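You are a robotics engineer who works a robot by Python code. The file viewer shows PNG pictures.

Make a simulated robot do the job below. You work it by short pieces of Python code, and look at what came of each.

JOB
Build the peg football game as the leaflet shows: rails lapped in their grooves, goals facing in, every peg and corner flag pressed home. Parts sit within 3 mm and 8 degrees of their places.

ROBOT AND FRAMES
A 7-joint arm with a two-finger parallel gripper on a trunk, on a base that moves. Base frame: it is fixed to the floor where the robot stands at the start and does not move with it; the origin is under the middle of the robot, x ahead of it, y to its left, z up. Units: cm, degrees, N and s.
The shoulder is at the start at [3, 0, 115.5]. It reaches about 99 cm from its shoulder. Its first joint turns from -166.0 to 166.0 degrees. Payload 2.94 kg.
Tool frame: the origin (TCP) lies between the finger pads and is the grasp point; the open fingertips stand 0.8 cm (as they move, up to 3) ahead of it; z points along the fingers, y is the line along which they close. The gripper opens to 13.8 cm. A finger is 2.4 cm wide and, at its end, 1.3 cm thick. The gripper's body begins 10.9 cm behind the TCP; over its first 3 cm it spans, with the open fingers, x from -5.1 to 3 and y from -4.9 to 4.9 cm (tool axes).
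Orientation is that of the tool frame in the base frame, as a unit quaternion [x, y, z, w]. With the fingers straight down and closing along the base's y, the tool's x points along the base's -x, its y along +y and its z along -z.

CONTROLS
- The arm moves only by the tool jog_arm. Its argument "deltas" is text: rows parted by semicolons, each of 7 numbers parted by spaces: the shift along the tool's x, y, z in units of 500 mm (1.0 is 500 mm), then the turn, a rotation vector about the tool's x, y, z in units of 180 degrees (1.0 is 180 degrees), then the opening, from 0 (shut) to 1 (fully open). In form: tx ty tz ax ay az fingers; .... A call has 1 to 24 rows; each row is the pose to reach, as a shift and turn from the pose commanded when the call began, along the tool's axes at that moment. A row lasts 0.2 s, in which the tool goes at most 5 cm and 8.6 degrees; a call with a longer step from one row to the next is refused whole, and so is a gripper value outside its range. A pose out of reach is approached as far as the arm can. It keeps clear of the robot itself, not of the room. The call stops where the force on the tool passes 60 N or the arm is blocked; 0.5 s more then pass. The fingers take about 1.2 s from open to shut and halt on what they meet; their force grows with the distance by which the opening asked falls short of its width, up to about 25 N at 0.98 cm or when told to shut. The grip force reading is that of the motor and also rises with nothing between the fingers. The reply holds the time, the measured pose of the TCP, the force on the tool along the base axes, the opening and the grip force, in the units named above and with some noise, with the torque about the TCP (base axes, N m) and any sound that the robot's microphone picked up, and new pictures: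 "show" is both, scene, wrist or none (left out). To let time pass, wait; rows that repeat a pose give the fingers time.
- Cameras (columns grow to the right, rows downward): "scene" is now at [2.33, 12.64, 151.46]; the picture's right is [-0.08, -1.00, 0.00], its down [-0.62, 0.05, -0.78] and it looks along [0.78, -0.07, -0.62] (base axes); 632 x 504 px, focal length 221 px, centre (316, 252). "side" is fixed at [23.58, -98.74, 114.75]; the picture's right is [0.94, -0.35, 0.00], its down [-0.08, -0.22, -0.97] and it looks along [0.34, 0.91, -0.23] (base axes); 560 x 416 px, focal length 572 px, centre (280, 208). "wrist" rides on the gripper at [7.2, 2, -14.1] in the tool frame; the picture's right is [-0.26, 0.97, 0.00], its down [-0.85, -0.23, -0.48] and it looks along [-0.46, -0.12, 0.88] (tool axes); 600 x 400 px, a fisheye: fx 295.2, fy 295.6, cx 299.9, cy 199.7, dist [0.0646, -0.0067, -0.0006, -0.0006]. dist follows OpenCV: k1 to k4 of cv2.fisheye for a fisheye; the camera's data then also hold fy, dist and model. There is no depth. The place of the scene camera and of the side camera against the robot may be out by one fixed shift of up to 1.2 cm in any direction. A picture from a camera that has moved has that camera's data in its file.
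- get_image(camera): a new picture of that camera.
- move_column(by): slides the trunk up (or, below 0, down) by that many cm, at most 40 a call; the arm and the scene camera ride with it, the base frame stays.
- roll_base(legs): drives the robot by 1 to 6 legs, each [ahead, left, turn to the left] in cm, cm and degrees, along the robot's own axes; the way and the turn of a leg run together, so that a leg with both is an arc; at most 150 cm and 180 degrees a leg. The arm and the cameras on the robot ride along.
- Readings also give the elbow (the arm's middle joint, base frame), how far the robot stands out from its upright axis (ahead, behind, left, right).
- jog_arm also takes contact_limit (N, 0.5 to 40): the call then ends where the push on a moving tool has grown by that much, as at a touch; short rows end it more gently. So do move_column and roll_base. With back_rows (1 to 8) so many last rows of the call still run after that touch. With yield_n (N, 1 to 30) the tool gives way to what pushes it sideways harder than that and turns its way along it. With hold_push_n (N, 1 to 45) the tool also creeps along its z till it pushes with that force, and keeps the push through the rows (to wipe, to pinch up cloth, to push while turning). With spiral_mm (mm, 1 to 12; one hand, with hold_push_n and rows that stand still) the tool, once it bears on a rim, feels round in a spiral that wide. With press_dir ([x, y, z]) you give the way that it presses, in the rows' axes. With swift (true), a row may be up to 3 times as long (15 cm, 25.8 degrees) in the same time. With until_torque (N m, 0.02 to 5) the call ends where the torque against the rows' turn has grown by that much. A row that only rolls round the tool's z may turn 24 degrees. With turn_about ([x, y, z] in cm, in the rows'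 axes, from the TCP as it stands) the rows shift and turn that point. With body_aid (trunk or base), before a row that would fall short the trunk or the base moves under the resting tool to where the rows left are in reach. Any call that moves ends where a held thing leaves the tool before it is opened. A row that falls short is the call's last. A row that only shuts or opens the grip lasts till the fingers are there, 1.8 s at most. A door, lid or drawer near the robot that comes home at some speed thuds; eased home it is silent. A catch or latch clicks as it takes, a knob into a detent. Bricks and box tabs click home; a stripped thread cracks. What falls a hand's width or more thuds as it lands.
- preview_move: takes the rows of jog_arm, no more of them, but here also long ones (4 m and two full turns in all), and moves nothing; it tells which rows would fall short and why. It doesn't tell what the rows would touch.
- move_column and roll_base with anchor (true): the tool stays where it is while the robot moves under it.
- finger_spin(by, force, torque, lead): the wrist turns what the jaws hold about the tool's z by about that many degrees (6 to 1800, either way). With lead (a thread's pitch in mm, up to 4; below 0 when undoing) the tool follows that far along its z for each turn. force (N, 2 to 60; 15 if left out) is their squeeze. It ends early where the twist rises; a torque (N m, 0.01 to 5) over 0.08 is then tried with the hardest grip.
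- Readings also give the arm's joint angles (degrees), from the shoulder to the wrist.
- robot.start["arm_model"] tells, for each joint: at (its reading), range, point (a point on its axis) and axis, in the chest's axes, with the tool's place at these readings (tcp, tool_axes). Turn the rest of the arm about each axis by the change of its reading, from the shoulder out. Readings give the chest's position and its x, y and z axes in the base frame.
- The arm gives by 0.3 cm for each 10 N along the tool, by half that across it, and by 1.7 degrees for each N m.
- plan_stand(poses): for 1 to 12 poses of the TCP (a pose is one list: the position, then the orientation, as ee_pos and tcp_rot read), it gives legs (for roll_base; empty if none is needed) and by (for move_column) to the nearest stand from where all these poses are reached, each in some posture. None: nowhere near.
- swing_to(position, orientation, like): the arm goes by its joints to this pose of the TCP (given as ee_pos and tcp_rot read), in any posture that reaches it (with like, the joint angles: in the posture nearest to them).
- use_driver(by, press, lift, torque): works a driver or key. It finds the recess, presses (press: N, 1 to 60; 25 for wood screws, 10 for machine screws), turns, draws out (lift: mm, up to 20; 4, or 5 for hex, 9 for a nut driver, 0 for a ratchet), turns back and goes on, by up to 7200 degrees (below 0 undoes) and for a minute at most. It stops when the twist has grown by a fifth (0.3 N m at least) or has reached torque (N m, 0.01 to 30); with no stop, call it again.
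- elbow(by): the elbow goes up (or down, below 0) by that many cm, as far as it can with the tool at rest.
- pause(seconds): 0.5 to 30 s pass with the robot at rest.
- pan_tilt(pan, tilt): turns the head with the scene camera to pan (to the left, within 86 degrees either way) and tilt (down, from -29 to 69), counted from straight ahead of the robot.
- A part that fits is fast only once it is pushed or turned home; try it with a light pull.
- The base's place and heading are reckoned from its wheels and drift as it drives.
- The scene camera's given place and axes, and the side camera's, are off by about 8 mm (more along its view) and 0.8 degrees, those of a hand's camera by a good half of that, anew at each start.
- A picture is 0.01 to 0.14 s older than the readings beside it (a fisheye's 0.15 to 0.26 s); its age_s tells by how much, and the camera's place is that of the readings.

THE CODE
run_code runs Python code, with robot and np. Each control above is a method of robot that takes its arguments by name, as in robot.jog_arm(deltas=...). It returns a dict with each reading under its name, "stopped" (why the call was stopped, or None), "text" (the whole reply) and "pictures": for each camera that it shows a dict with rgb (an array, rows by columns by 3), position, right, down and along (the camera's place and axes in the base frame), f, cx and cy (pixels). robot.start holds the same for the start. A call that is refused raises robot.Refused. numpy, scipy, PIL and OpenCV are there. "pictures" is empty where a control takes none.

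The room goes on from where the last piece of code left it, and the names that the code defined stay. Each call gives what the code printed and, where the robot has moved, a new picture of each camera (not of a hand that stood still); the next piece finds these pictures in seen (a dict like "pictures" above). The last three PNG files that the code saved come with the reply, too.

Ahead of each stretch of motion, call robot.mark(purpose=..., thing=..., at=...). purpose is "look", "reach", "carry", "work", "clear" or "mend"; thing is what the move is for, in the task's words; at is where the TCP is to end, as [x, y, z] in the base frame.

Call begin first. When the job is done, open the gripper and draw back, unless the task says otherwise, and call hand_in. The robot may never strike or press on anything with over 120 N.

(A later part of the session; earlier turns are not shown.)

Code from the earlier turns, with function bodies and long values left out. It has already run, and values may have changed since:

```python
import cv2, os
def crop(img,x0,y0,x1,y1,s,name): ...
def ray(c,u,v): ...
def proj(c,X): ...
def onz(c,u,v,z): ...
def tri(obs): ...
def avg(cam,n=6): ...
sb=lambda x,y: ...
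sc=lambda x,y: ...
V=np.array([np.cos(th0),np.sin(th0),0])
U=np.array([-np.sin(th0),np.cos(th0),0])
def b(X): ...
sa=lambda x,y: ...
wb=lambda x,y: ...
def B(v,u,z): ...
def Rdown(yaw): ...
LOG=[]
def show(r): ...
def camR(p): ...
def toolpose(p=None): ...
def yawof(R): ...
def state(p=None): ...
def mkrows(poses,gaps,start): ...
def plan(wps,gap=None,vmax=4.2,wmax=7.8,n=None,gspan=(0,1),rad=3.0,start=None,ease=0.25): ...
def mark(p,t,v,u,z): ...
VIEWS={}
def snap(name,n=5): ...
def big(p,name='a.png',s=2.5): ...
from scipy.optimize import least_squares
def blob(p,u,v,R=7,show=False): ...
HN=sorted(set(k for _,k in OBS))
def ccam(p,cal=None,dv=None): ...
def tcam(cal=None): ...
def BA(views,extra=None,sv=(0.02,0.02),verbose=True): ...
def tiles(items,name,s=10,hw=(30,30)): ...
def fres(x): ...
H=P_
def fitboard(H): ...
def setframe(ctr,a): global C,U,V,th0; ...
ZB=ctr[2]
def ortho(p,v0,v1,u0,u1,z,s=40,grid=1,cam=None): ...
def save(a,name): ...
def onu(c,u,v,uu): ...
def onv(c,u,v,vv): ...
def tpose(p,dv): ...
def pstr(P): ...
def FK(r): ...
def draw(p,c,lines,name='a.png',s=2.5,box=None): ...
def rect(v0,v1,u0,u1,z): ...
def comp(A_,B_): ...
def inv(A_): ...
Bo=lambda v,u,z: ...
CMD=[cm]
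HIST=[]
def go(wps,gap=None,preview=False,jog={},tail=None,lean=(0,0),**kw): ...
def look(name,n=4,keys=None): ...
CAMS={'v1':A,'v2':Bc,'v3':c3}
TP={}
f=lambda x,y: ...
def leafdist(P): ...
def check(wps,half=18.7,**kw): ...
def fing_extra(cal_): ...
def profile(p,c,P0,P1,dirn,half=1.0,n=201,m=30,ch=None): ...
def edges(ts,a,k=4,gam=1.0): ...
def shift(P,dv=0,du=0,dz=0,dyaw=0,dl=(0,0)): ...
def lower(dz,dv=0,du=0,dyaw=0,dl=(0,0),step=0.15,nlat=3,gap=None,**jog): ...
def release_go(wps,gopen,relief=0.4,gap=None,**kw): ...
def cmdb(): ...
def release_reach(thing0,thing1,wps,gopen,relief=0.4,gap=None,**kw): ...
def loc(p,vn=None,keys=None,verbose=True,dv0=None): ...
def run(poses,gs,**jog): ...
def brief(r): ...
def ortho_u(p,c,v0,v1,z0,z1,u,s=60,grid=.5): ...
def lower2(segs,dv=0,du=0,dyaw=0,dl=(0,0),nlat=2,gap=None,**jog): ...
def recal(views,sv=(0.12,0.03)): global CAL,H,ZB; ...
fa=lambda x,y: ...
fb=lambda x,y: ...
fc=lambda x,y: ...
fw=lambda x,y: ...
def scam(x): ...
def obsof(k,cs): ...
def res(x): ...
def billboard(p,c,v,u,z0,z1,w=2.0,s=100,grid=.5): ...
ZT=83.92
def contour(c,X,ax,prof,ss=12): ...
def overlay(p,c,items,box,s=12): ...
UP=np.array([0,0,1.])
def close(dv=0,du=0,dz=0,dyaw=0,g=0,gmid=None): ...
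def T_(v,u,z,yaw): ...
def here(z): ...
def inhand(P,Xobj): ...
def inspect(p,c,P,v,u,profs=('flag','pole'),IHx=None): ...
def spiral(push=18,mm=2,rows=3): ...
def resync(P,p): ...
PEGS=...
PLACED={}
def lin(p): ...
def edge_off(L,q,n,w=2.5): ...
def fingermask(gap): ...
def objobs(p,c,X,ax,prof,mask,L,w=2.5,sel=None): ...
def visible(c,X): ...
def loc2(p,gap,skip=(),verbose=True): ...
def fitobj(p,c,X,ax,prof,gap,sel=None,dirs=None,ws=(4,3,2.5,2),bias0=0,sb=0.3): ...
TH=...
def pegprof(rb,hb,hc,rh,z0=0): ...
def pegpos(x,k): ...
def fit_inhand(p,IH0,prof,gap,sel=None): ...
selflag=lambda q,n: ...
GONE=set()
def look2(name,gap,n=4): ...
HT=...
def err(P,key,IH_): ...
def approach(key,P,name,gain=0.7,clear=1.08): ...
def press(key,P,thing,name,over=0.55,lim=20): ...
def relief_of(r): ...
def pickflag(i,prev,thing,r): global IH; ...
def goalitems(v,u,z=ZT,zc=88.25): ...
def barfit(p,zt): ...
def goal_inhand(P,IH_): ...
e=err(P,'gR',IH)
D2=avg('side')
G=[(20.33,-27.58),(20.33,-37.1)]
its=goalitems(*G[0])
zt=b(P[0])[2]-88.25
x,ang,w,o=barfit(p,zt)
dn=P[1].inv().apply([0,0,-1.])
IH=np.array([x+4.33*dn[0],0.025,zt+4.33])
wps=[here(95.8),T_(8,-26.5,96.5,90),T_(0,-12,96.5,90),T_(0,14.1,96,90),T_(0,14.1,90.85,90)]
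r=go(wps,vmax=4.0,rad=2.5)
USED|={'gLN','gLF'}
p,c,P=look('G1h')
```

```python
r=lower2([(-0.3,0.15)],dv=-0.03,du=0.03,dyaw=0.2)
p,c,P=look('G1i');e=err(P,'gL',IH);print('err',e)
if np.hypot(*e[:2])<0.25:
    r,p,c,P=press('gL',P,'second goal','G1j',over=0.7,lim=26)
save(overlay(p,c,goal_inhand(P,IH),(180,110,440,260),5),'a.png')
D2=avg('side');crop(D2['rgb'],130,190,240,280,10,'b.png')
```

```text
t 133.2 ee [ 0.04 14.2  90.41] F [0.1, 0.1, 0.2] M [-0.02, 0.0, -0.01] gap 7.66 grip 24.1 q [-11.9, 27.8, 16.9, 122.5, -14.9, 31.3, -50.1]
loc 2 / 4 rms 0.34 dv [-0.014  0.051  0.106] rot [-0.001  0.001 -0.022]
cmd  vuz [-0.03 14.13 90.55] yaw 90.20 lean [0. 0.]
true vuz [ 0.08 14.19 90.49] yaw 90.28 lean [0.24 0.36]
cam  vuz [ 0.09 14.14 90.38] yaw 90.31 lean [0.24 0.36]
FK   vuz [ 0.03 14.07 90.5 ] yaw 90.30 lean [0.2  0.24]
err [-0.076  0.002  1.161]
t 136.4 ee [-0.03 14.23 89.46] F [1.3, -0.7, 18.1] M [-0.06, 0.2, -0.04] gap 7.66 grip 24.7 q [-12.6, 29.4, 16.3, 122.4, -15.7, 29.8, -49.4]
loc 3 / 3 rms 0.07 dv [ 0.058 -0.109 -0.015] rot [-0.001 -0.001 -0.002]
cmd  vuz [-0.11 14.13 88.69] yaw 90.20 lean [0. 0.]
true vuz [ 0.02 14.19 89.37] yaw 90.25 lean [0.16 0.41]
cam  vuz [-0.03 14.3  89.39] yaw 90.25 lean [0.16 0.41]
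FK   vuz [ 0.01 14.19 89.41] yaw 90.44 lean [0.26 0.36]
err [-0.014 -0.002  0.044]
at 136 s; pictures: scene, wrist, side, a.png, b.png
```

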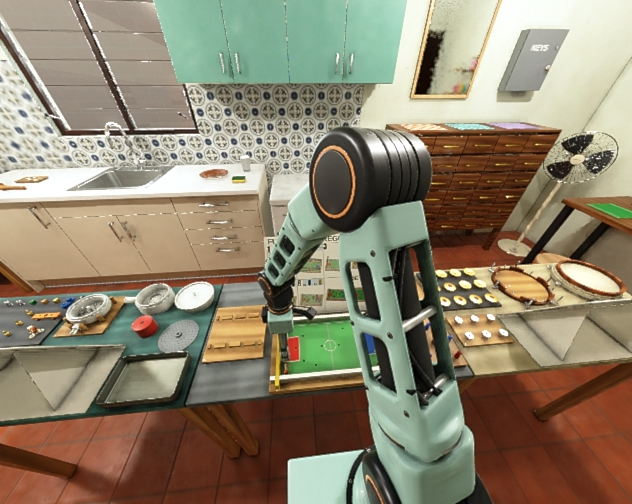

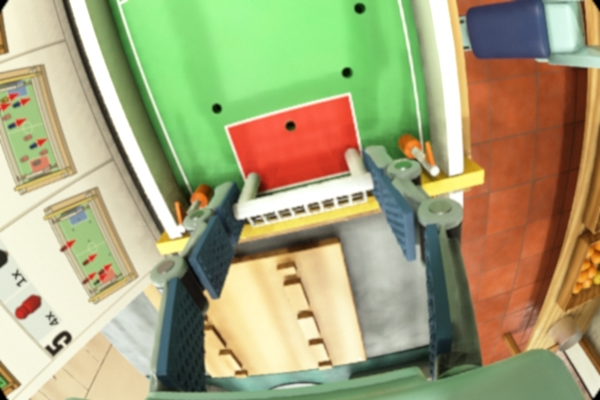

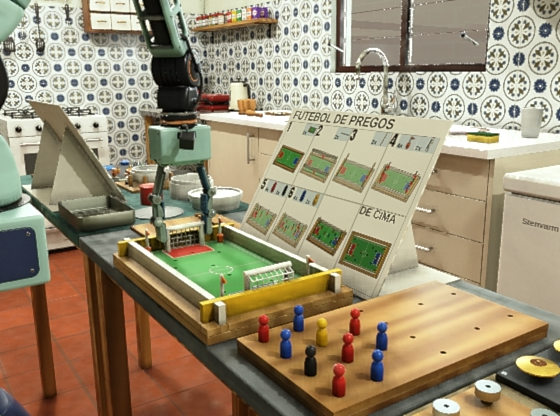

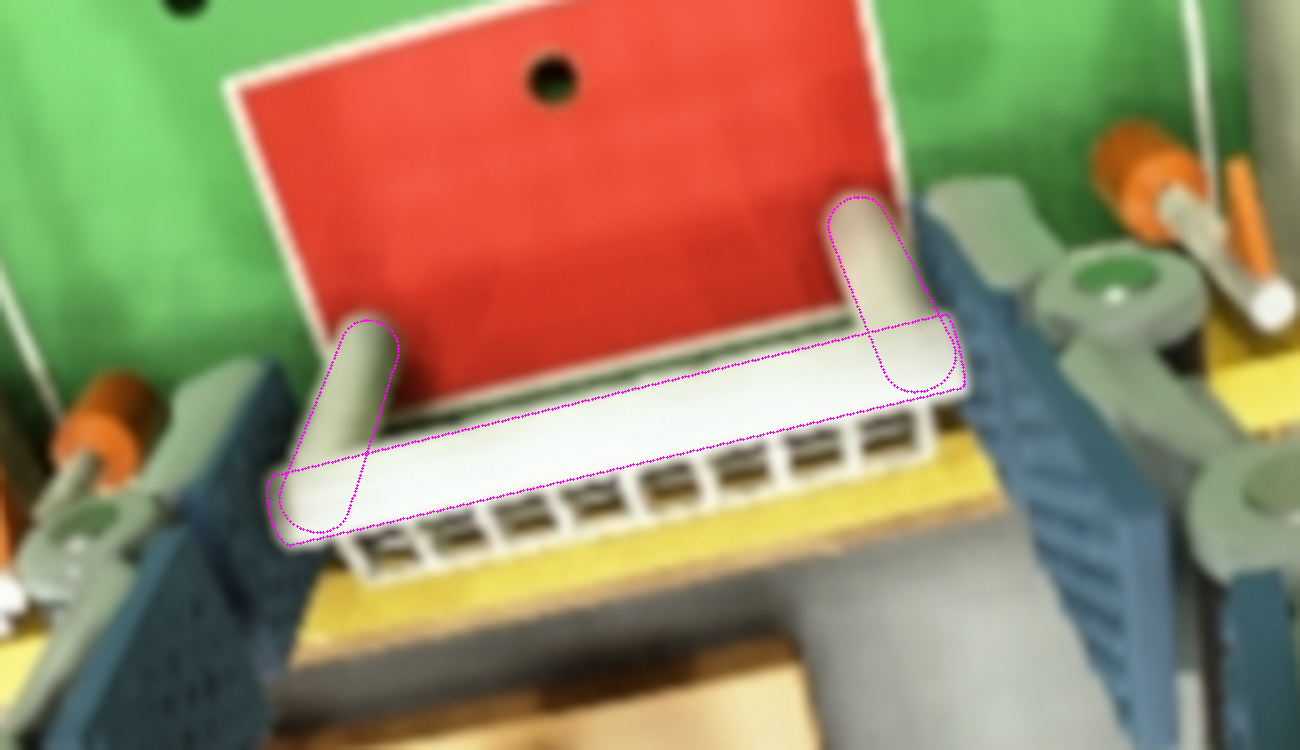

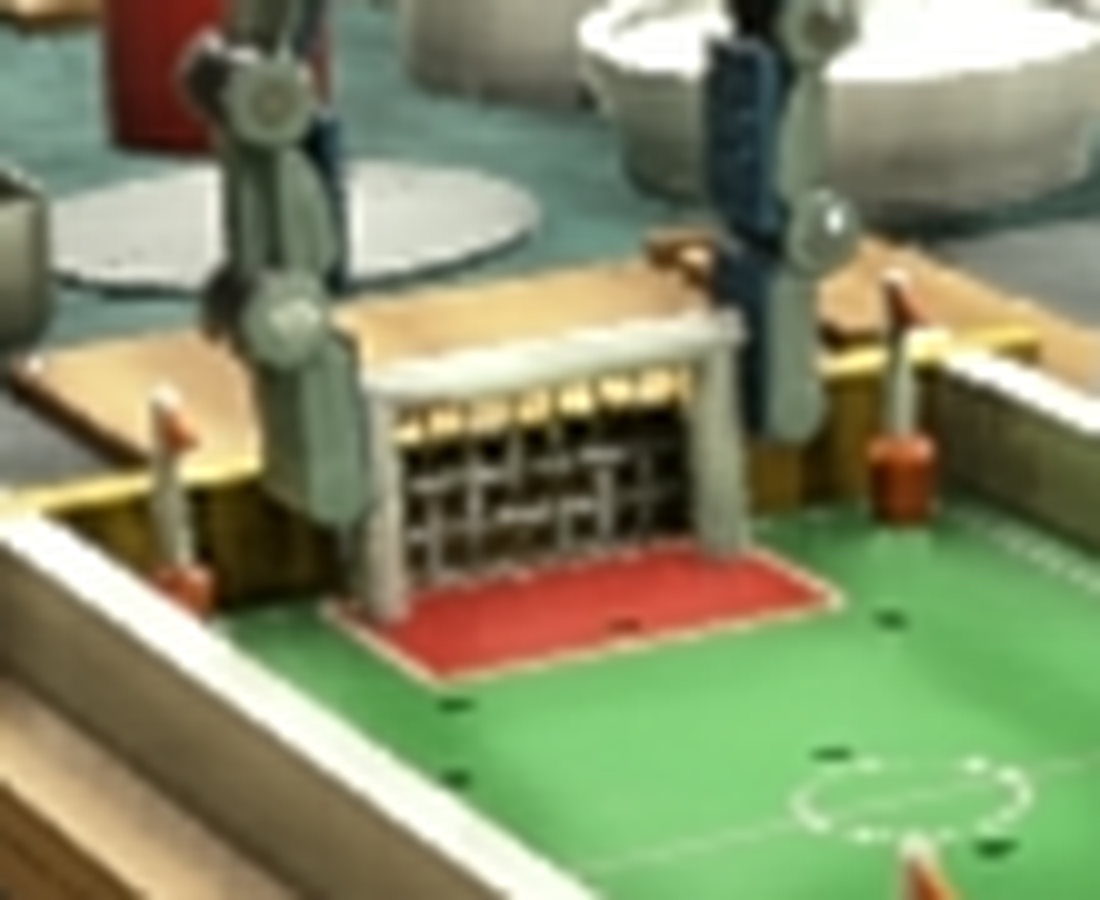

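```python
USED.discard('kR')
TH['g1']=onz(CAMS['G1a'],*blob(VIEWS['G1a'],206.5,40.5,8)[:2],ZT);TH['g2']=onz(CAMS['G1a'],*blob(VIEWS['G1a'],315,7,5)[:2],ZT) if blob(VIEWS['G1a'],315,7,5) else None
print(b(TH['g1']));TH.pop('g1');TH.pop('g2')
def occluded(c,X):
    """line of sight to a point on the pitch blocked by rail, goal or a standing peg"""
    a=b(c['position']);x=b(X);ts=np.linspace(0.01,0.35,60);Q=x+ts[:,None]*(a-x)
    rail=(Q[:,2]<87.1)&(((np.abs(np.abs(Q[:,0])-9.54)<0.9)&(np.abs(Q[:,1])<19))|((np.abs(np.abs(Q[:,1])-16.55)<0.9)&(np.abs(Q[:,0])<12)))
    goal=(Q[:,2]<89.3)&(np.abs(Q[:,0])<4.2)&(np.abs(Q[:,1])>13.4)&(np.abs(Q[:,1])<16.1)
    if rail.any() or goal.any(): return True
    for v,u in [PEGS[k] for k in PEGS if k not in GONE]+[HT[k] for k in PLACED]:
        if np.hypot(x[0]-v,x[1]-u)>0.5 and ((np.hypot(Q[:,0]-v,Q[:,1]-u)<1.05)&(Q[:,2]<87.9)).any(): return True
    return False
def loc2(p,gap,skip=(),verbose=True):
    L=lin(p);mask=cv2.dilate(fingermask(gap),np.ones((5,5),np.uint8));dv=np.zeros(6);c=ccam(p)
    objs={k:B(*PEGS[k],ZT) for k in PEGS if k not in skip};objs.update({k:B(*HT[k],ZB) for k in PLACED})
    objs={k:X for k,X in objs.items() if visible(c,X) and visible(c,X+3.4*UP) and not occluded(c,X+0.8*UP) and np.linalg.norm(X-c['position'])<34}
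    pts={k:H[k] for k in HN if k not in USED};pts.update(TH);pts={k:X for k,X in pts.items() if visible(c,X) and not occluded(c,X)}
    for it_,w in enumerate((5,3,2.5,2)):
        c=ccam(p,None,dv);E=[];O={}
        for k,X in objs.items():
            q,n,off=objobs(p,c,X,UP,'peg',mask,L,w)
            if len(q)>25: E.append((k,X+UP*1.5,proj(c,X+UP*1.5)[0],n,off))
        for k,X in pts.items():
            u,v=proj(c,X)[0]
            if not(8<u<592 and 8<v<392) or mask[int(v),int(u)]: continue
            d=np.linalg.norm(X-c['position']);q=blob(p,u,v,R=int(np.clip(round(0.33*295/d+3),4,12)))
            if q and np.hypot(q[0]-u,q[1]-v)<1.7*w and q[2]<4.5*(0.33*295/d)**2+8: O[k]=(X,np.array(q[:2]))
        def res(x):
            cc=ccam(p,None,x[:6]);out=[]
            for k,X,q0,n,off in E:
                e=(n@(proj(cc,X)[0]-q0)+x[6]-off)/0.5;out.append(np.sign(e)*np.sqrt(np.log1p(e**2))*0.25)
            for k,(X,q) in O.items():
                e=(proj(cc,X)[0]-q)/(0.2*w/2);out.append(np.sign(e)*np.sqrt(np.log1p((e/1.5)**2))*1.5)
            return np.concatenate(out+[x[:3]/0.15,x[3:6]/0.03,[x[6]/0.5]])
        s=least_squares(res,np.r_[dv,0]);dv=s.x[:6]
    c=ccam(p,None,dv)
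    if verbose: print('loc2 pegs',len(E),'holes',len(O),'res',[round(float(np.linalg.norm(proj(c,X)[0]-q)),1) for X,q in O.values()],'dv',np.round([dv[:3]@V,dv[:3]@U,dv[2]],2))
    return c,dv
def look2(name,gap,n=4,skip=()):
    p=snap(name,n);c,dv=loc2(p,gap,skip=GONE|set(skip));P=tpose(p,dv)
    print(' ',name,'cmd',np.round(b(CMD[0][0]),2),'true',pstr(P))
    HIST.append((name,CMD[0],P,LOG[-1]));CAMS[name]=c;TP[name]=P
    return p,c,P
ZP=87.4
v,u=PEGS['r4']
wps=[here(94.3),T_(v,u,94,90),T_(v,u,ZP+.05,90)]
go(wps,preview=True);go([here(94.3),T_(*PEGS['r2'],94,90),T_(*PEGS['r2'],ZP,90)],preview=True)
r=release_reach('second goal','first red peg',wps,8.6,relief=relief_of(r),gap=2.6,vmax=4.3,gspan=(.22,.7),rad=2.0)
p,c,P=look2('r4a',2.6)
X,n_,bi,e2=fitobj(p,c,B(v,u,ZT),UP,'peg',2.6);print('seen',b(X),(v,u),n_,e2)
def pegitems(): return [(B(*PEGS[k],ZT),UP,'peg') for k in PEGS if k not in GONE]+[(B(*HT[k],ZB),UP,'peg') for k in PLACED]
def over_all(p,c,box=(0,0,600,400),s=2.5): return overlay(p,c,[i for i in pegitems() if visible(c,i[0])],box,s)
save(over_all(p,c),'a.png')
```

```text
[ 23.693 -37.254  83.92 ]
16 every row is in reach
19 every row is in reach
t 137.1 ee [ 0.14 13.97 89.17] F [0.1, 0.7, 0.0] M [0.01, 0.01, -0.01] gap 8.55 grip 0.0 q [-12.6, 29.5, 16.2, 122.6, -15.7, 29.6, -49.4]
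t 140.7 ee [  3.33 -29.64  87.27] F [0.0, 0.0, -0.2] M [-0.01, 0.01, -0.02] gap 2.61 grip 0.0 q [41.5, 37.9, 9.5, 109.3, -9.8, 33.6, -115.6]
loc2 pegs 8 holes 3 res [0.4, 0.1, 0.3] dv [-0.15  0.    0.1 ]
  r4a cmd [  3.18 -29.56  87.45] true vuz [  3.19 -29.68  87.22] yaw 90.17 lean [0.29 0.51]
seen [  3.179 -29.565  83.92 ] (np.float64(3.1825758056152473), np.float64(-29.561247566139322)) 160 0.20621153252940438
at 141 s; pictures: scene, wrist, side, a.png
```

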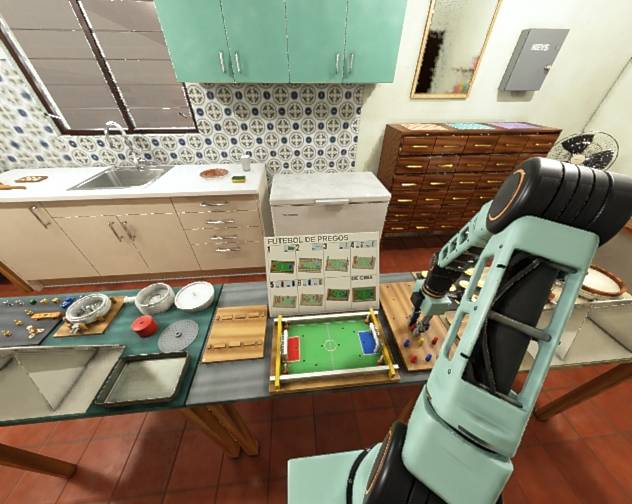

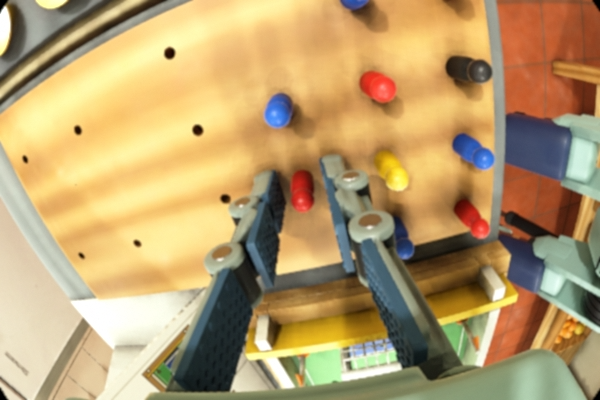

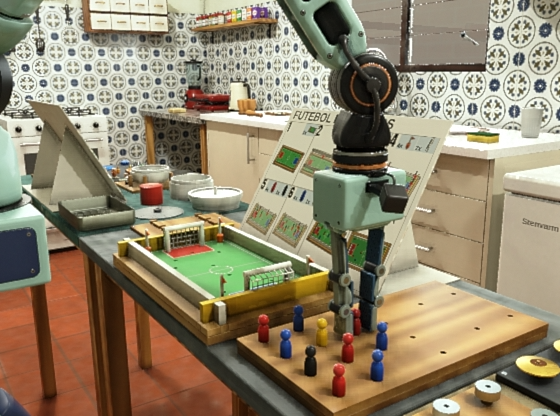

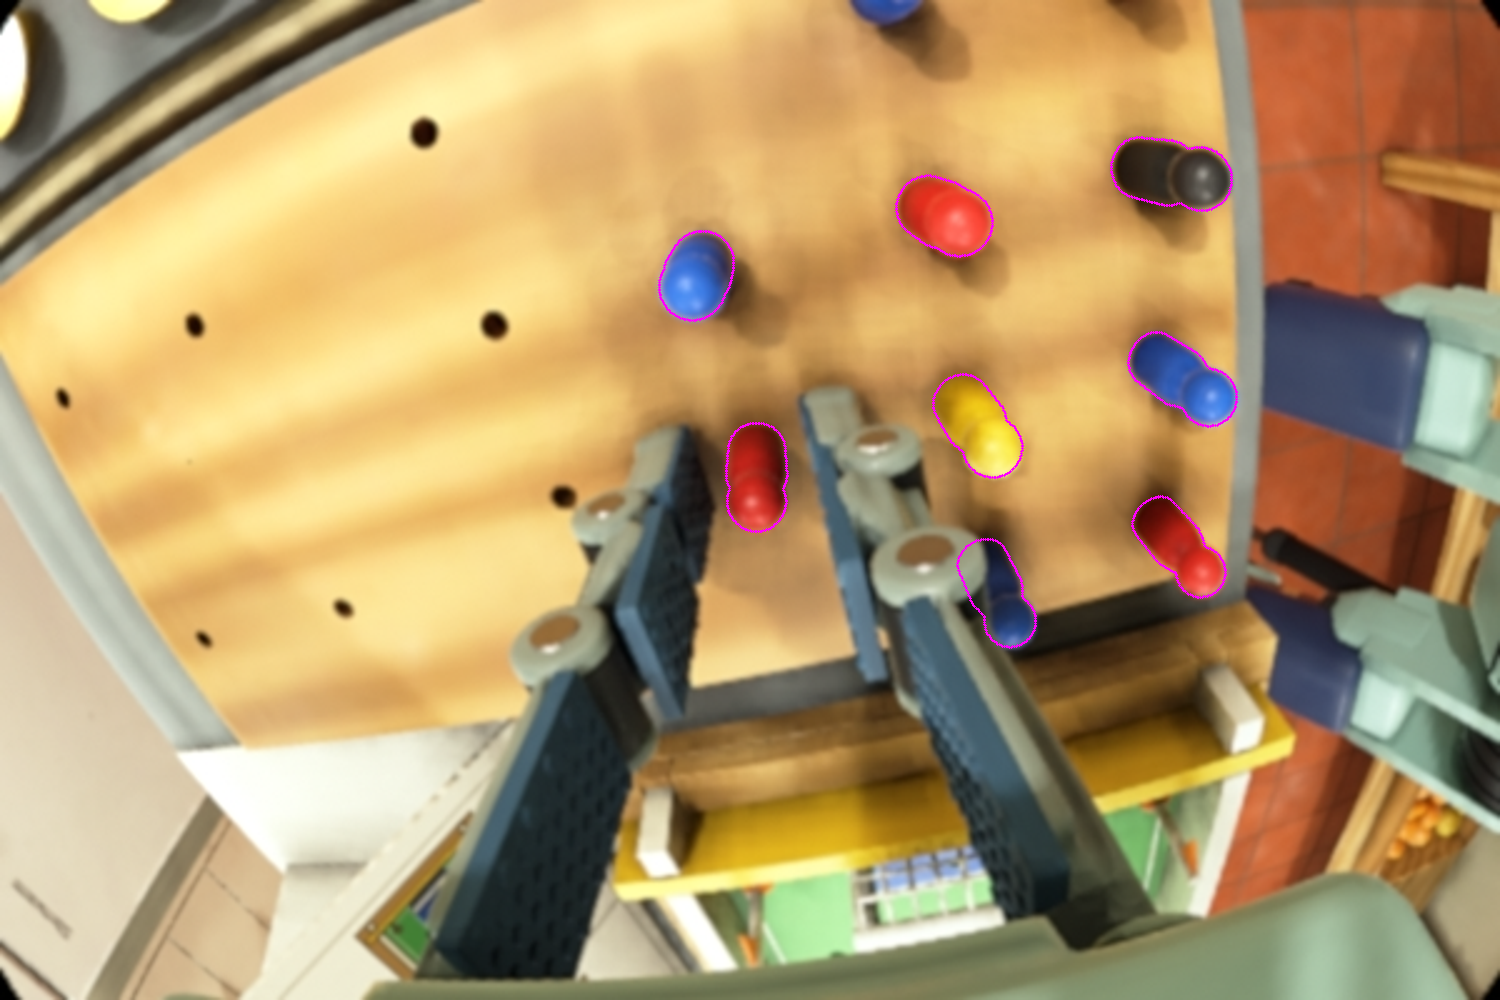

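```python
def grip(k,P):
    global IH
    v,u=PEGS[k];ih=inhand(P,B(v,u,ZT));d=P[1].apply([ih[0],ih[1]-0.02,0])
    r=close(float(d@V),float(d@U),float(np.clip(ZP-b(P[0])[2],-.15,.2)),0,gmid=2.1)
    assert 1.25<r['finger_gap']<1.5
    p,c,P=look2(k+'g',1.4,skip=[k]);IH=inhand(P,B(v,u,ZT));GONE.add(k);TH['t'+k]=B(v,u,ZT)
    X,n_,e_=fit_inhand(p,IH,'peg',1.36);print('  IH',IH,'fit',X,n_,round(e_,2))
    return r,p,c,P
def carry(k,key,thing):
    v,u=HT[key];zh=ZB+IH[2]+1.45
    mark('carry',thing,v,u,zh)
    r=go([here(94.7),T_(v,u,94.6,90),T_(v,u,zh,90)],vmax=4.1,rad=2.0)
    USED.add(key)
    p,c,P=look2(k+'h',1.4);X,n_,e_=fit_inhand(p,IH,'peg',1.36);print('  fit',X,n_,round(e_,2),'err',err(P,key,IH))
    return r,p,c,P
r,p,c,P=grip('r4',P)
r,p,c,P=carry('r4','dLF','first red peg')
inspect(p,c,P,*HT['dLF'],profs=('peg',))
```

```text
t 141.4 ee [  3.34 -29.49  87.41] F [0.1, 0.3, 0.3] M [-0.02, -0.02, 0.01] gap 1.38 grip 24.9 q [41.4, 37.6, 9.6, 109.5, -9.7, 33.7, -115.5]
loc2 pegs 7 holes 3 res [0.5, 0.1, 0.4] dv [-0.2   0.04  0.02]
  r4g cmd [  3.18 -29.47  87.63] true vuz [  3.2  -29.57  87.34] yaw 90.19 lean [0.21 0.41]
  IH [0.015 0.034 3.417] fit [-0.061  0.035  3.417] 43 0.23
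t 144.8 ee [ 4.28  8.83 89.21] F [0.1, -0.3, 0.3] M [0.03, -0.01, 0.01] gap 1.38 grip 25.1 q [-5.7, 31.1, 13.6, 119.0, -13.0, 31.0, -61.3]
loc2 pegs 0 holes 4 res [0.1, 0.1, 0.2, 0.2] dv [-0.1   0.1   0.03]
  r4h cmd [ 4.21  8.8  89.17] true vuz [ 4.24  8.77 89.37] yaw 90.09 lean [0.17 0.48]
  fit [-0.048  0.017  3.417] 42 0.07 err [-0.008  0.024  1.645]
at 145 s; pictures: scene, wrist, side, b.png
```

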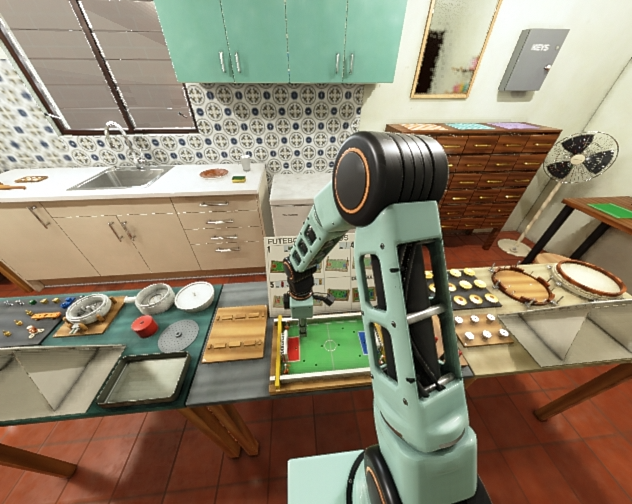

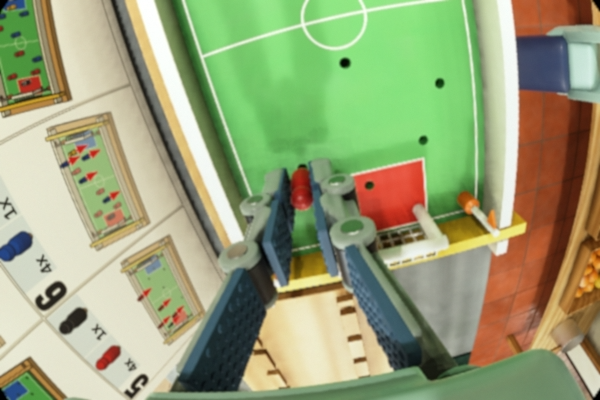

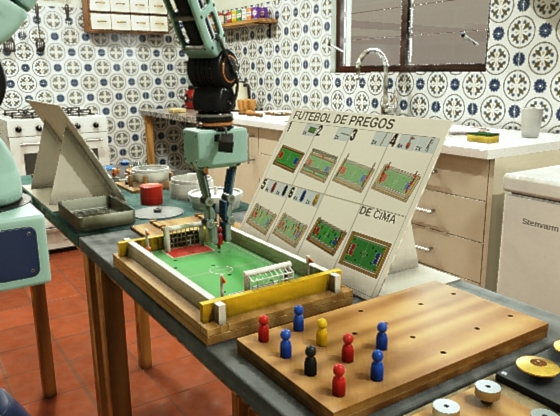

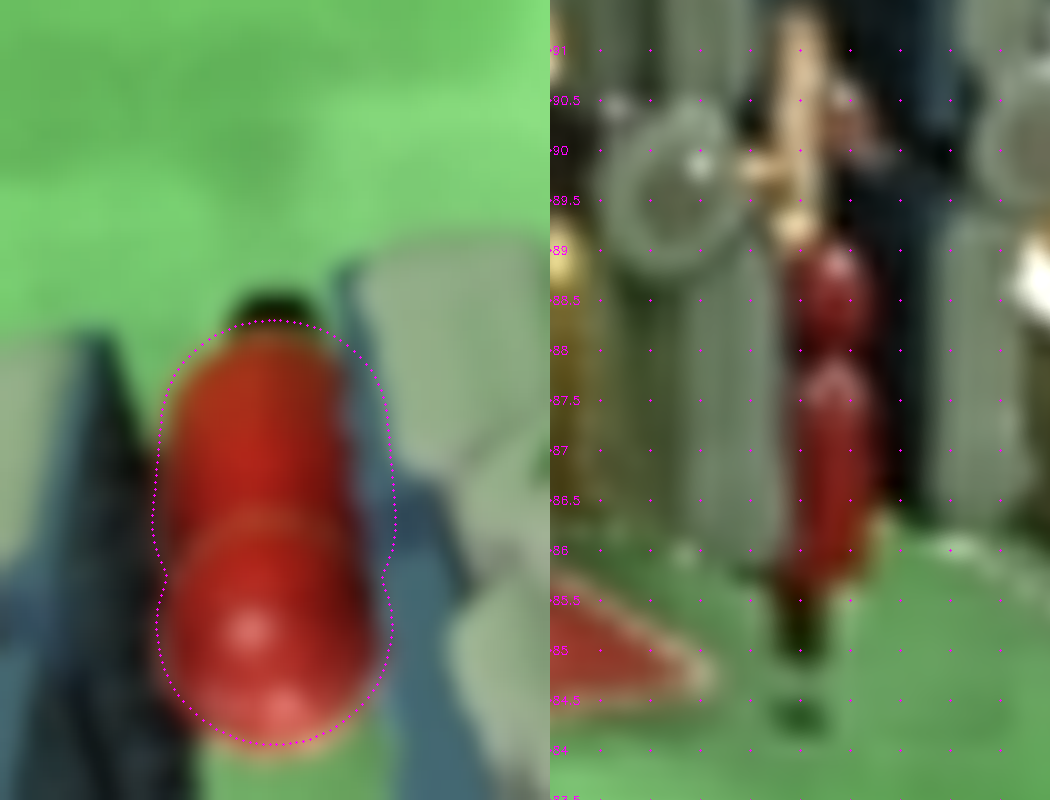

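```python
def seat(k,key,thing,P,p):
    global IH
    X,n_,e_=fit_inhand(p,IH,'peg',1.36)
    if abs(X[0]-IH[0])<0.15 and n_>25: IH[0]=(IH[0]+X[0])/2
    e=err(P,key,IH)
    lower2([(-max(e[2]-1.15,0.15),0.22)],dv=0.6*e[0],du=0.6*e[1])
    p,c,P=look2(k+'i',1.4);e=err(P,key,IH);print('  err',e)
    assert np.hypot(*e[:2])<0.25
    mark('work',thing,*HT[key],b(P[0])[2]-e[2])
    r=lower2([(-0.14,0.07),(-(e[2]+0.58-0.14),0.15)],dv=e[0],du=e[1],contact_limit=22)
    p,c,P=look2(k+'j',1.4);print('  err',err(P,key,IH),'fit',fit_inhand(p,IH,'peg',1.36)[0])
    return r,p,c,P
r,p,c,P=seat('r4','dLF','first red peg',P,p)
inspect(p,c,P,*HT['dLF'],profs=('peg',))
```

```text
t 145.6 ee [ 4.29  8.94 88.6 ] F [-1.4, -0.8, -1.0] M [0.01, 0.02, 0.03] gap 1.38 grip 24.3 q [-5.9, 31.9, 13.4, 118.8, -13.2, 30.5, -61.1]
loc2 pegs 0 holes 4 res [0.1, 0.1, 0.2, 0.1] dv [ 0.07 -0.07  0.1 ]
  r4i cmd [ 4.2   8.8  88.68] true vuz [ 4.38  8.8  88.71] yaw 90.15 lean [-0.02  0.6 ]
  err [-0.135 -0.048  0.986]
t 148.3 ee [ 4.19  8.78 87.77] F [-1.4, -0.3, 12.6] M [0.01, 0.03, -0.01] gap 1.38 grip 25.1 q [-6.5, 33.1, 12.8, 119.1, -14.0, 28.6, -60.4]
  >> heard: snap
loc2 pegs 0 holes 4 res [0.1, 0.2, 0.3, 0.1] dv [-0.08 -0.03 -0.07]
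  r4j cmd [ 4.07  8.75 87.11] true vuz [ 4.21  8.77 87.64] yaw 90.18 lean [0.43 0.61]
  err [ 0.    -0.014 -0.081] fit [-0.076  0.039  3.417]
at 148 s; pictures: scene, wrist, side, b.png
```

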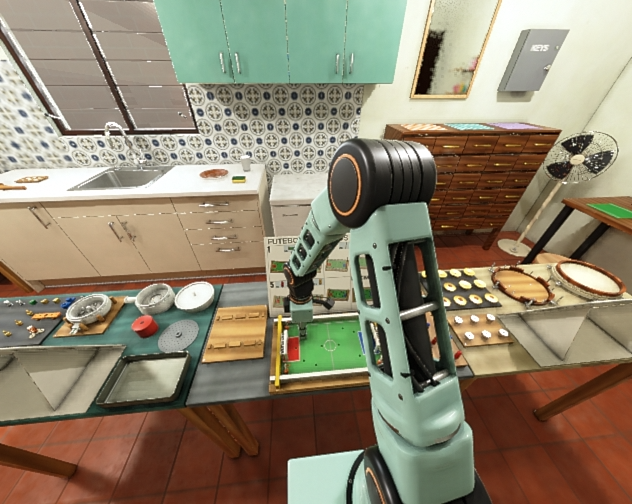

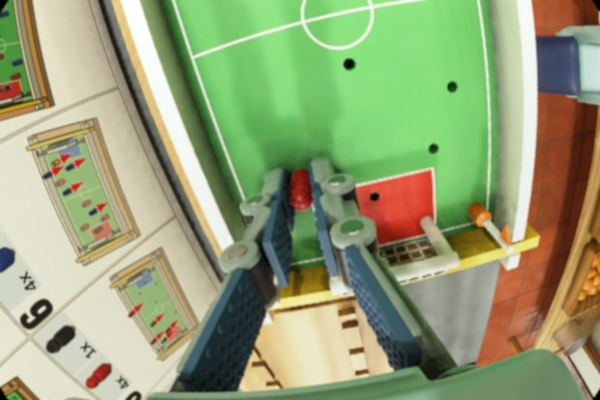

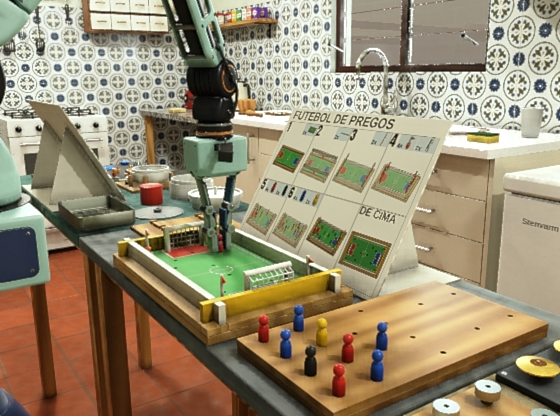

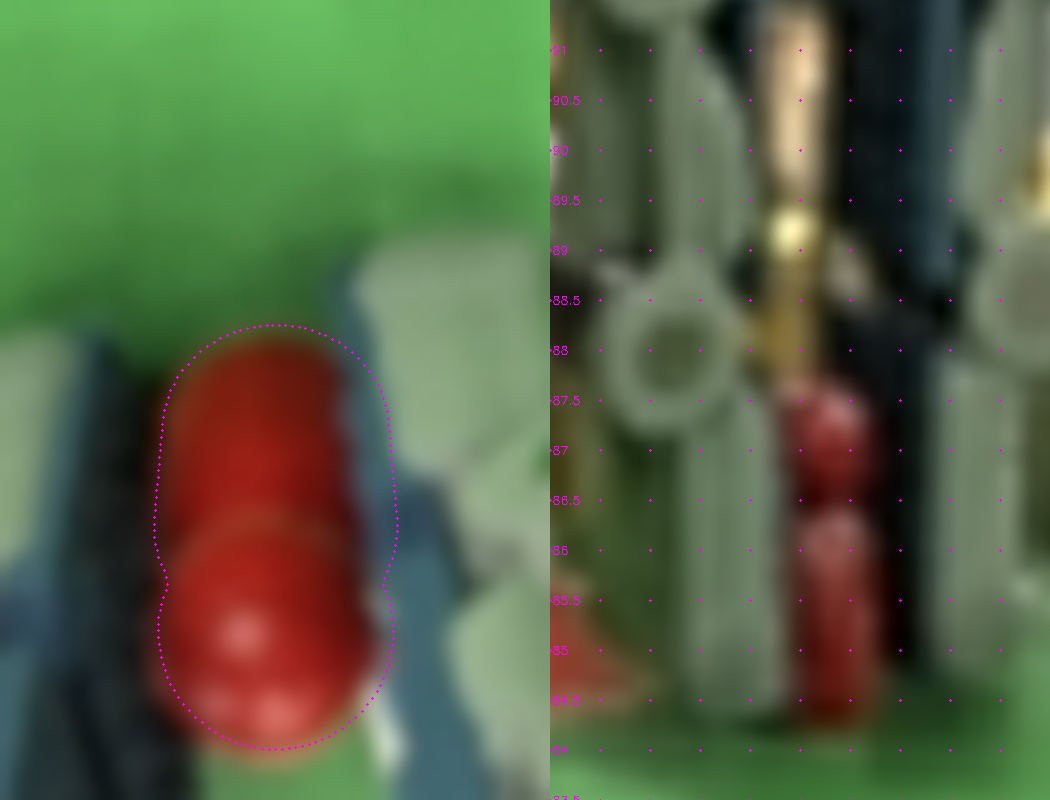

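```python
PLACED['dLF']='r4'
def reachpeg(prev,thing,k,r):
    v,u=PEGS[k]
    r=release_reach(prev,thing,[here(93.7),T_(v,u,93.5,90),T_(v,u,ZP+.12,90)],2.2,relief=relief_of(r),gap=2.6,vmax=4.3,gspan=(.3,.6),rad=2.0)
    assert not r['stopped']
    p,c,P=look2(k+'a',2.6)
    X,n_,bi,e2=fitobj(p,c,B(v,u,ZT),UP,'peg',2.6);print('  seen',np.round(b(X)[:2]-[v,u],2),n_,round(e2,2))
    assert np.hypot(*(b(X)[:2]-[v,u]))<0.15 and np.hypot(*(b(P[0])[:2]-[v,u]))<0.5
    return r,p,c,P
def cycle(prev,thing,k,key,r):
    r,p,c,P=reachpeg(prev,thing,k,r)
    r,p,c,P=grip(k,P)
    r,p,c,P=carry(k,key,thing)
    assert not r['stopped'] and 1.25<r['finger_gap']<1.5
    r,p,c,P=seat(k,key,thing,P,p)
    ok='snap' in r['text'] and err(P,key,IH)[2]<0.12
    print('HOME' if ok else 'CHECK')
    if ok: PLACED[key]=k
    inspect(p,c,P,*HT[key],profs=('peg',))
    return r,ok
r,ok=cycle('first red peg','second red peg','r1','dLN',r)
save(over_all(VIEWS['r1h'],CAMS['r1h']),'a.png')
```

```text
t 149.1 ee [ 4.18  8.67 87.46] F [-0.3, 0.0, -0.1] M [-0.01, -0.02, 0.02] gap 2.14 grip 0.1 q [-6.9, 33.3, 12.5, 119.1, -14.0, 28.7, -59.9]
t 152.4 ee [ -7.08 -24.83  87.52] F [-0.6, -0.4, 1.1] M [-0.01, -0.01, 0.02] gap 2.55 grip 0.1 q [43.5, 26.8, 7.9, 131.8, -8.7, 21.7, -118.0]
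loc2 pegs 7 holes 6 res [0.5, 0.1, 0.1, 0.5, 0.6, 0.2] dv [-0.16 -0.01 -0.11]
  r1a cmd [ -7.21 -24.75  87.52] true vuz [ -7.21 -24.88  87.51] yaw 89.91 lean [0.37 0.33]
  seen [-0.   -0.01] 157 0.21
t 153.5 ee [ -7.14 -24.66  87.42] F [0.7, 0.7, 0.2] M [-0.01, 0.01, 0.02] gap 1.41 grip 24.7 q [43.3, 27.0, 7.7, 132.1, -8.8, 21.2, -117.7]
loc2 pegs 6 holes 6 res [0.1, 0.0, 0.1, 0.4, 0.6, 0.1] dv [-0.14 -0.02  0.06]
  r1g cmd [ -7.22 -24.64  87.41] true vuz [ -7.27 -24.71  87.36] yaw 89.96 lean [0.38 0.28]
  IH [ 0.061 -0.037  3.438] fit [0.002 0.028 3.438] 41 0.29
t 156.6 ee [-4.1   8.89 89.09] F [0.0, 0.0, 0.3] M [0.02, 0.02, 0.0] gap 1.41 grip 24.8 q [-5.2, 24.3, 18.3, 133.9, -18.6, 23.7, -50.4]
loc2 pegs 1 holes 4 res [0.5, 0.0, 0.1, 0.1] dv [-0.09 -0.1   0.25]
  r1h cmd [-4.21  8.8  89.19] true vuz [-4.1   8.74 89.25] yaw 89.86 lean [0.25 0.31]
  fit [0.052 0.042 3.438] 46 0.46 err [-0.157  0.112  1.505]
t 157.4 ee [-4.17  8.72 88.75] F [0.2, 0.1, -0.1] M [-0.03, -0.01, -0.03] gap 1.41 grip 24.7 q [-5.6, 24.7, 17.9, 134.0, -19.0, 23.1, -50.1]
loc2 pegs 1 holes 4 res [0.4, 0.1, 0.0, 0.1] dv [-0.08 -0.    0.11]
  r1i cmd [-4.3   8.87 88.84] true vuz [-4.23  8.79 88.83] yaw 89.88 lean [0.31 0.22]
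  err [-0.027  0.055  1.09 ]
t 160.3 ee [-4.1   8.95 87.57] F [-1.0, -0.4, 14.0] M [0.0, 0.01, 0.01] gap 1.41 grip 24.6 q [-7.3, 26.7, 16.2, 134.0, -20.5, 21.0, -48.4]
  >> heard: snap
loc2 pegs 1 holes 4 res [0.9, 0.3, 0.2, 0.1] dv [-0.06  0.01 -0.01]
  r1j cmd [-4.33  8.92 87.17] true vuz [-4.23  8.86 87.56] yaw 89.97 lean [0.42 0.32]
  err [-0.041 -0.022 -0.184] fit [-0.043 -0.016  3.438]
HOME
at 160 s; pictures: scene, wrist, side, b.png, a.png
```

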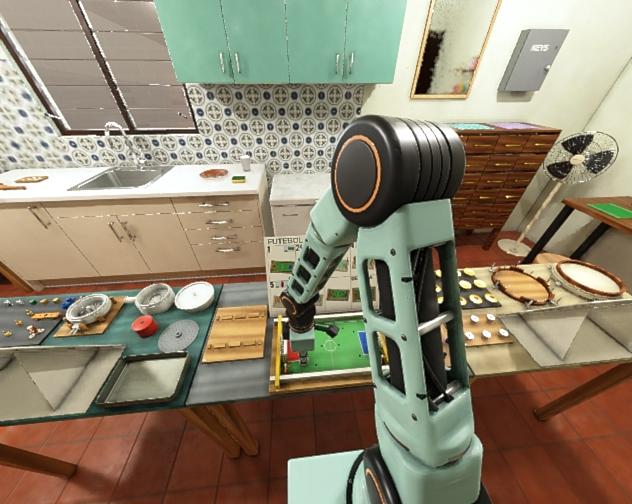

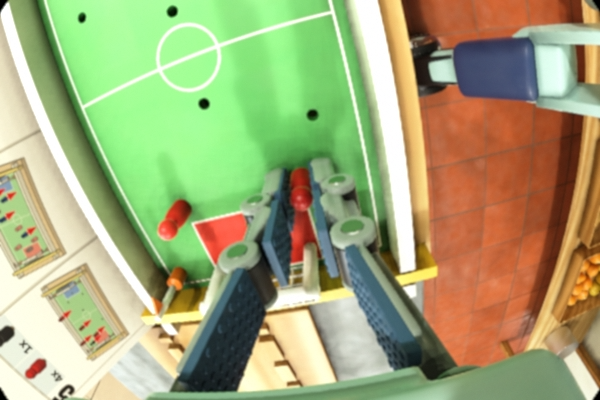

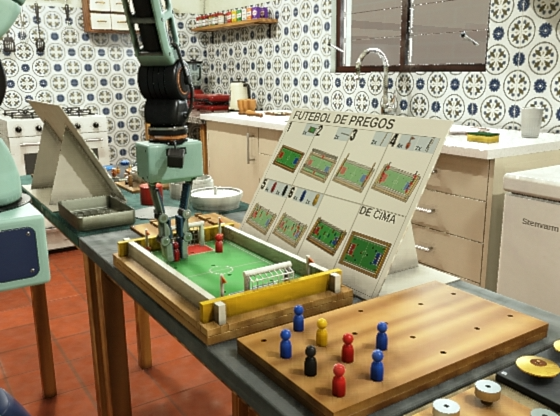

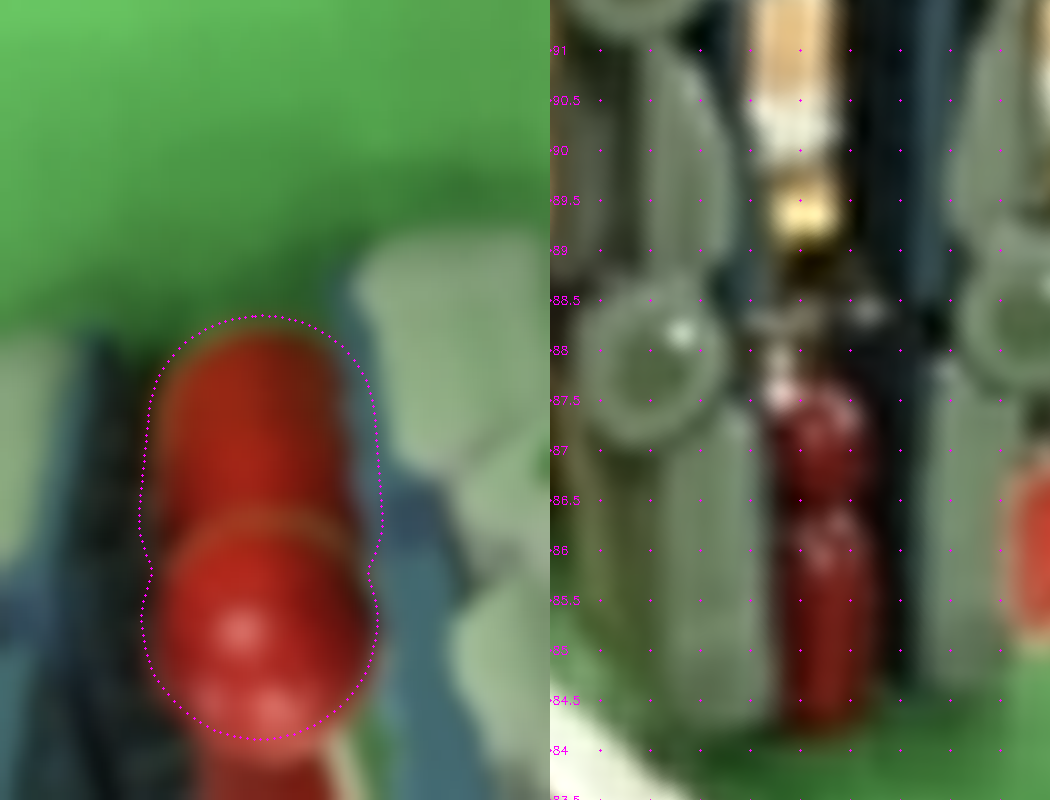

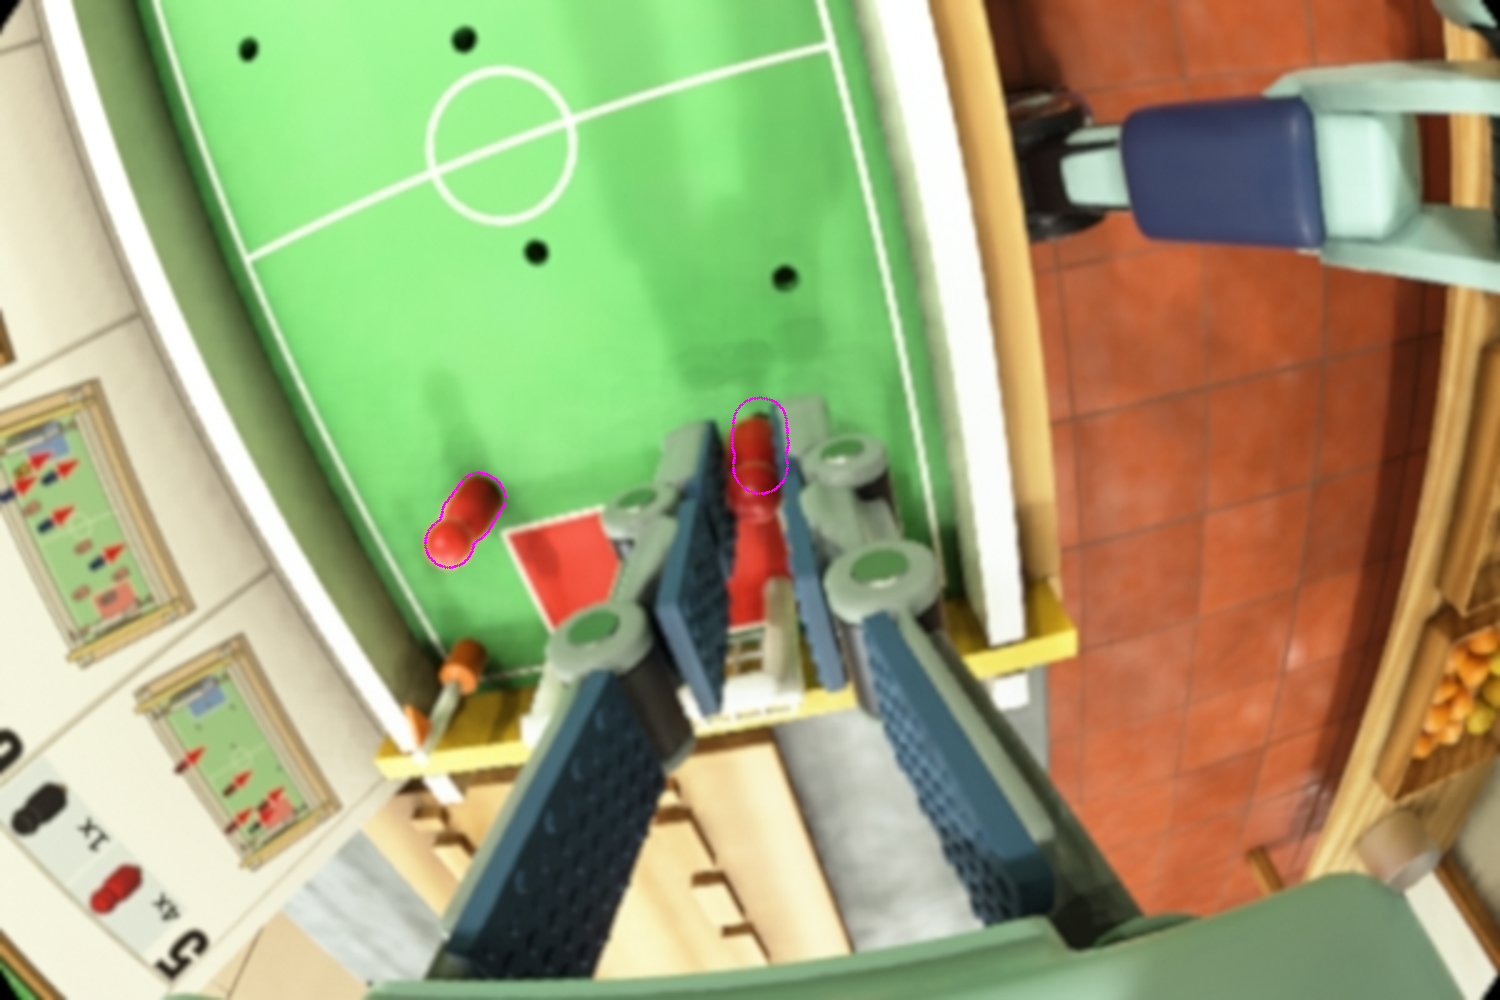

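```python
ZP=87.45
_grip=grip
def grip(k,P):
    out=_grip(k,P);IH[1]=0.025;return out
r,ok=cycle('second red peg','third red peg','r3','mL',r)
```

```text
t 161.0 ee [-4.15  8.97 87.38] F [0.4, -0.2, 0.7] M [0.01, -0.01, 0.03] gap 2.15 grip 0.8 q [-6.9, 27.1, 16.7, 133.6, -20.1, 21.6, -48.8]
t 164.5 ee [ -1.86 -34.42  87.27] F [0.4, 0.1, 0.3] M [0.01, -0.03, -0.03] gap 2.57 grip 0.0 q [50.3, 37.0, 9.7, 111.6, -10.2, 32.3, -123.4]
loc2 pegs 8 holes 3 res [0.5, 0.1, 0.2] dv [-0.29 -0.02  0.19]
  r3a cmd [ -2.02 -34.36  87.57] true vuz [ -1.89 -34.43  87.33] yaw 89.92 lean [0.13 0.5 ]
  seen [0.   0.01] 153 0.28
t 165.2 ee [ -2.05 -34.23  87.43] F [0.2, -0.6, 0.7] M [0.01, 0.01, 0.01] gap 1.38 grip 24.3 q [50.3, 36.5, 9.8, 112.2, -10.2, 32.2, -123.3]
loc2 pegs 6 holes 3 res [0.5, 0.2, 0.1] dv [-0.2   0.04 -0.06]
  r3g cmd [ -2.14 -34.32  87.69] true vuz [ -2.03 -34.28  87.29] yaw 89.88 lean [0.16 0.38]
  IH [0.109 0.003 3.369] fit [-0.028  0.045  3.369] 44 0.17
t 168.6 ee [ 0.07  2.61 88.84] F [-0.4, 0.2, 0.8] M [0.01, 0.0, -0.03] gap 1.38 grip 24.6 q [4.6, 26.5, 16.2, 129.7, -16.3, 25.3, -64.8]
loc2 pegs 1 holes 4 res [0.0, 0.2, 0.1, 0.1] dv [-0.16 -0.22  0.02]
  r3h cmd [-0.    2.8  89.12] true vuz [-0.02  2.43 88.89] yaw 89.92 lean [0.21 0.42]
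  fit [-0.043  0.002  3.369] 41 0.17 err [0.031 0.455 1.218]
t 169.2 ee [ 0.13  2.67 88.96] F [-0.2, -0.8, 0.3] M [-0.02, 0.03, -0.01] gap 1.38 grip 25.1 q [4.3, 26.5, 16.2, 129.8, -16.3, 25.3, -64.5]
loc2 pegs 1 holes 4 res [0.1, 0.0, 0.0, 0.0] dv [-0.05 -0.06 -0.02]
  r3i cmd [ 0.01  2.94 88.97] true vuz [-0.03  2.61 88.81] yaw 89.87 lean [0.23 0.51]
  err [0.041 0.272 1.135]
Traceback (most recent call last):
  File "code73", line 6, in <module>
    r,ok=cycle('second red peg','third red peg','r3','mL',r)
         ~~~~~^^^^^^^^^^^^^^^^^^^^^^^^^^^^^^^^^^^^^^^^^^^^^^
  File "code72", line 16, in cycle
    r,p,c,P=seat(k,key,thing,P,p)
            ~~~~^^^^^^^^^^^^^^^^^
  File "code71", line 9, in seat
    assert np.hypot(*e[:2])<0.25
           ^^^^^^^^^^^^^^^^^^^^^
AssertionError
at 169 s; pictures: scene, wrist, side
```

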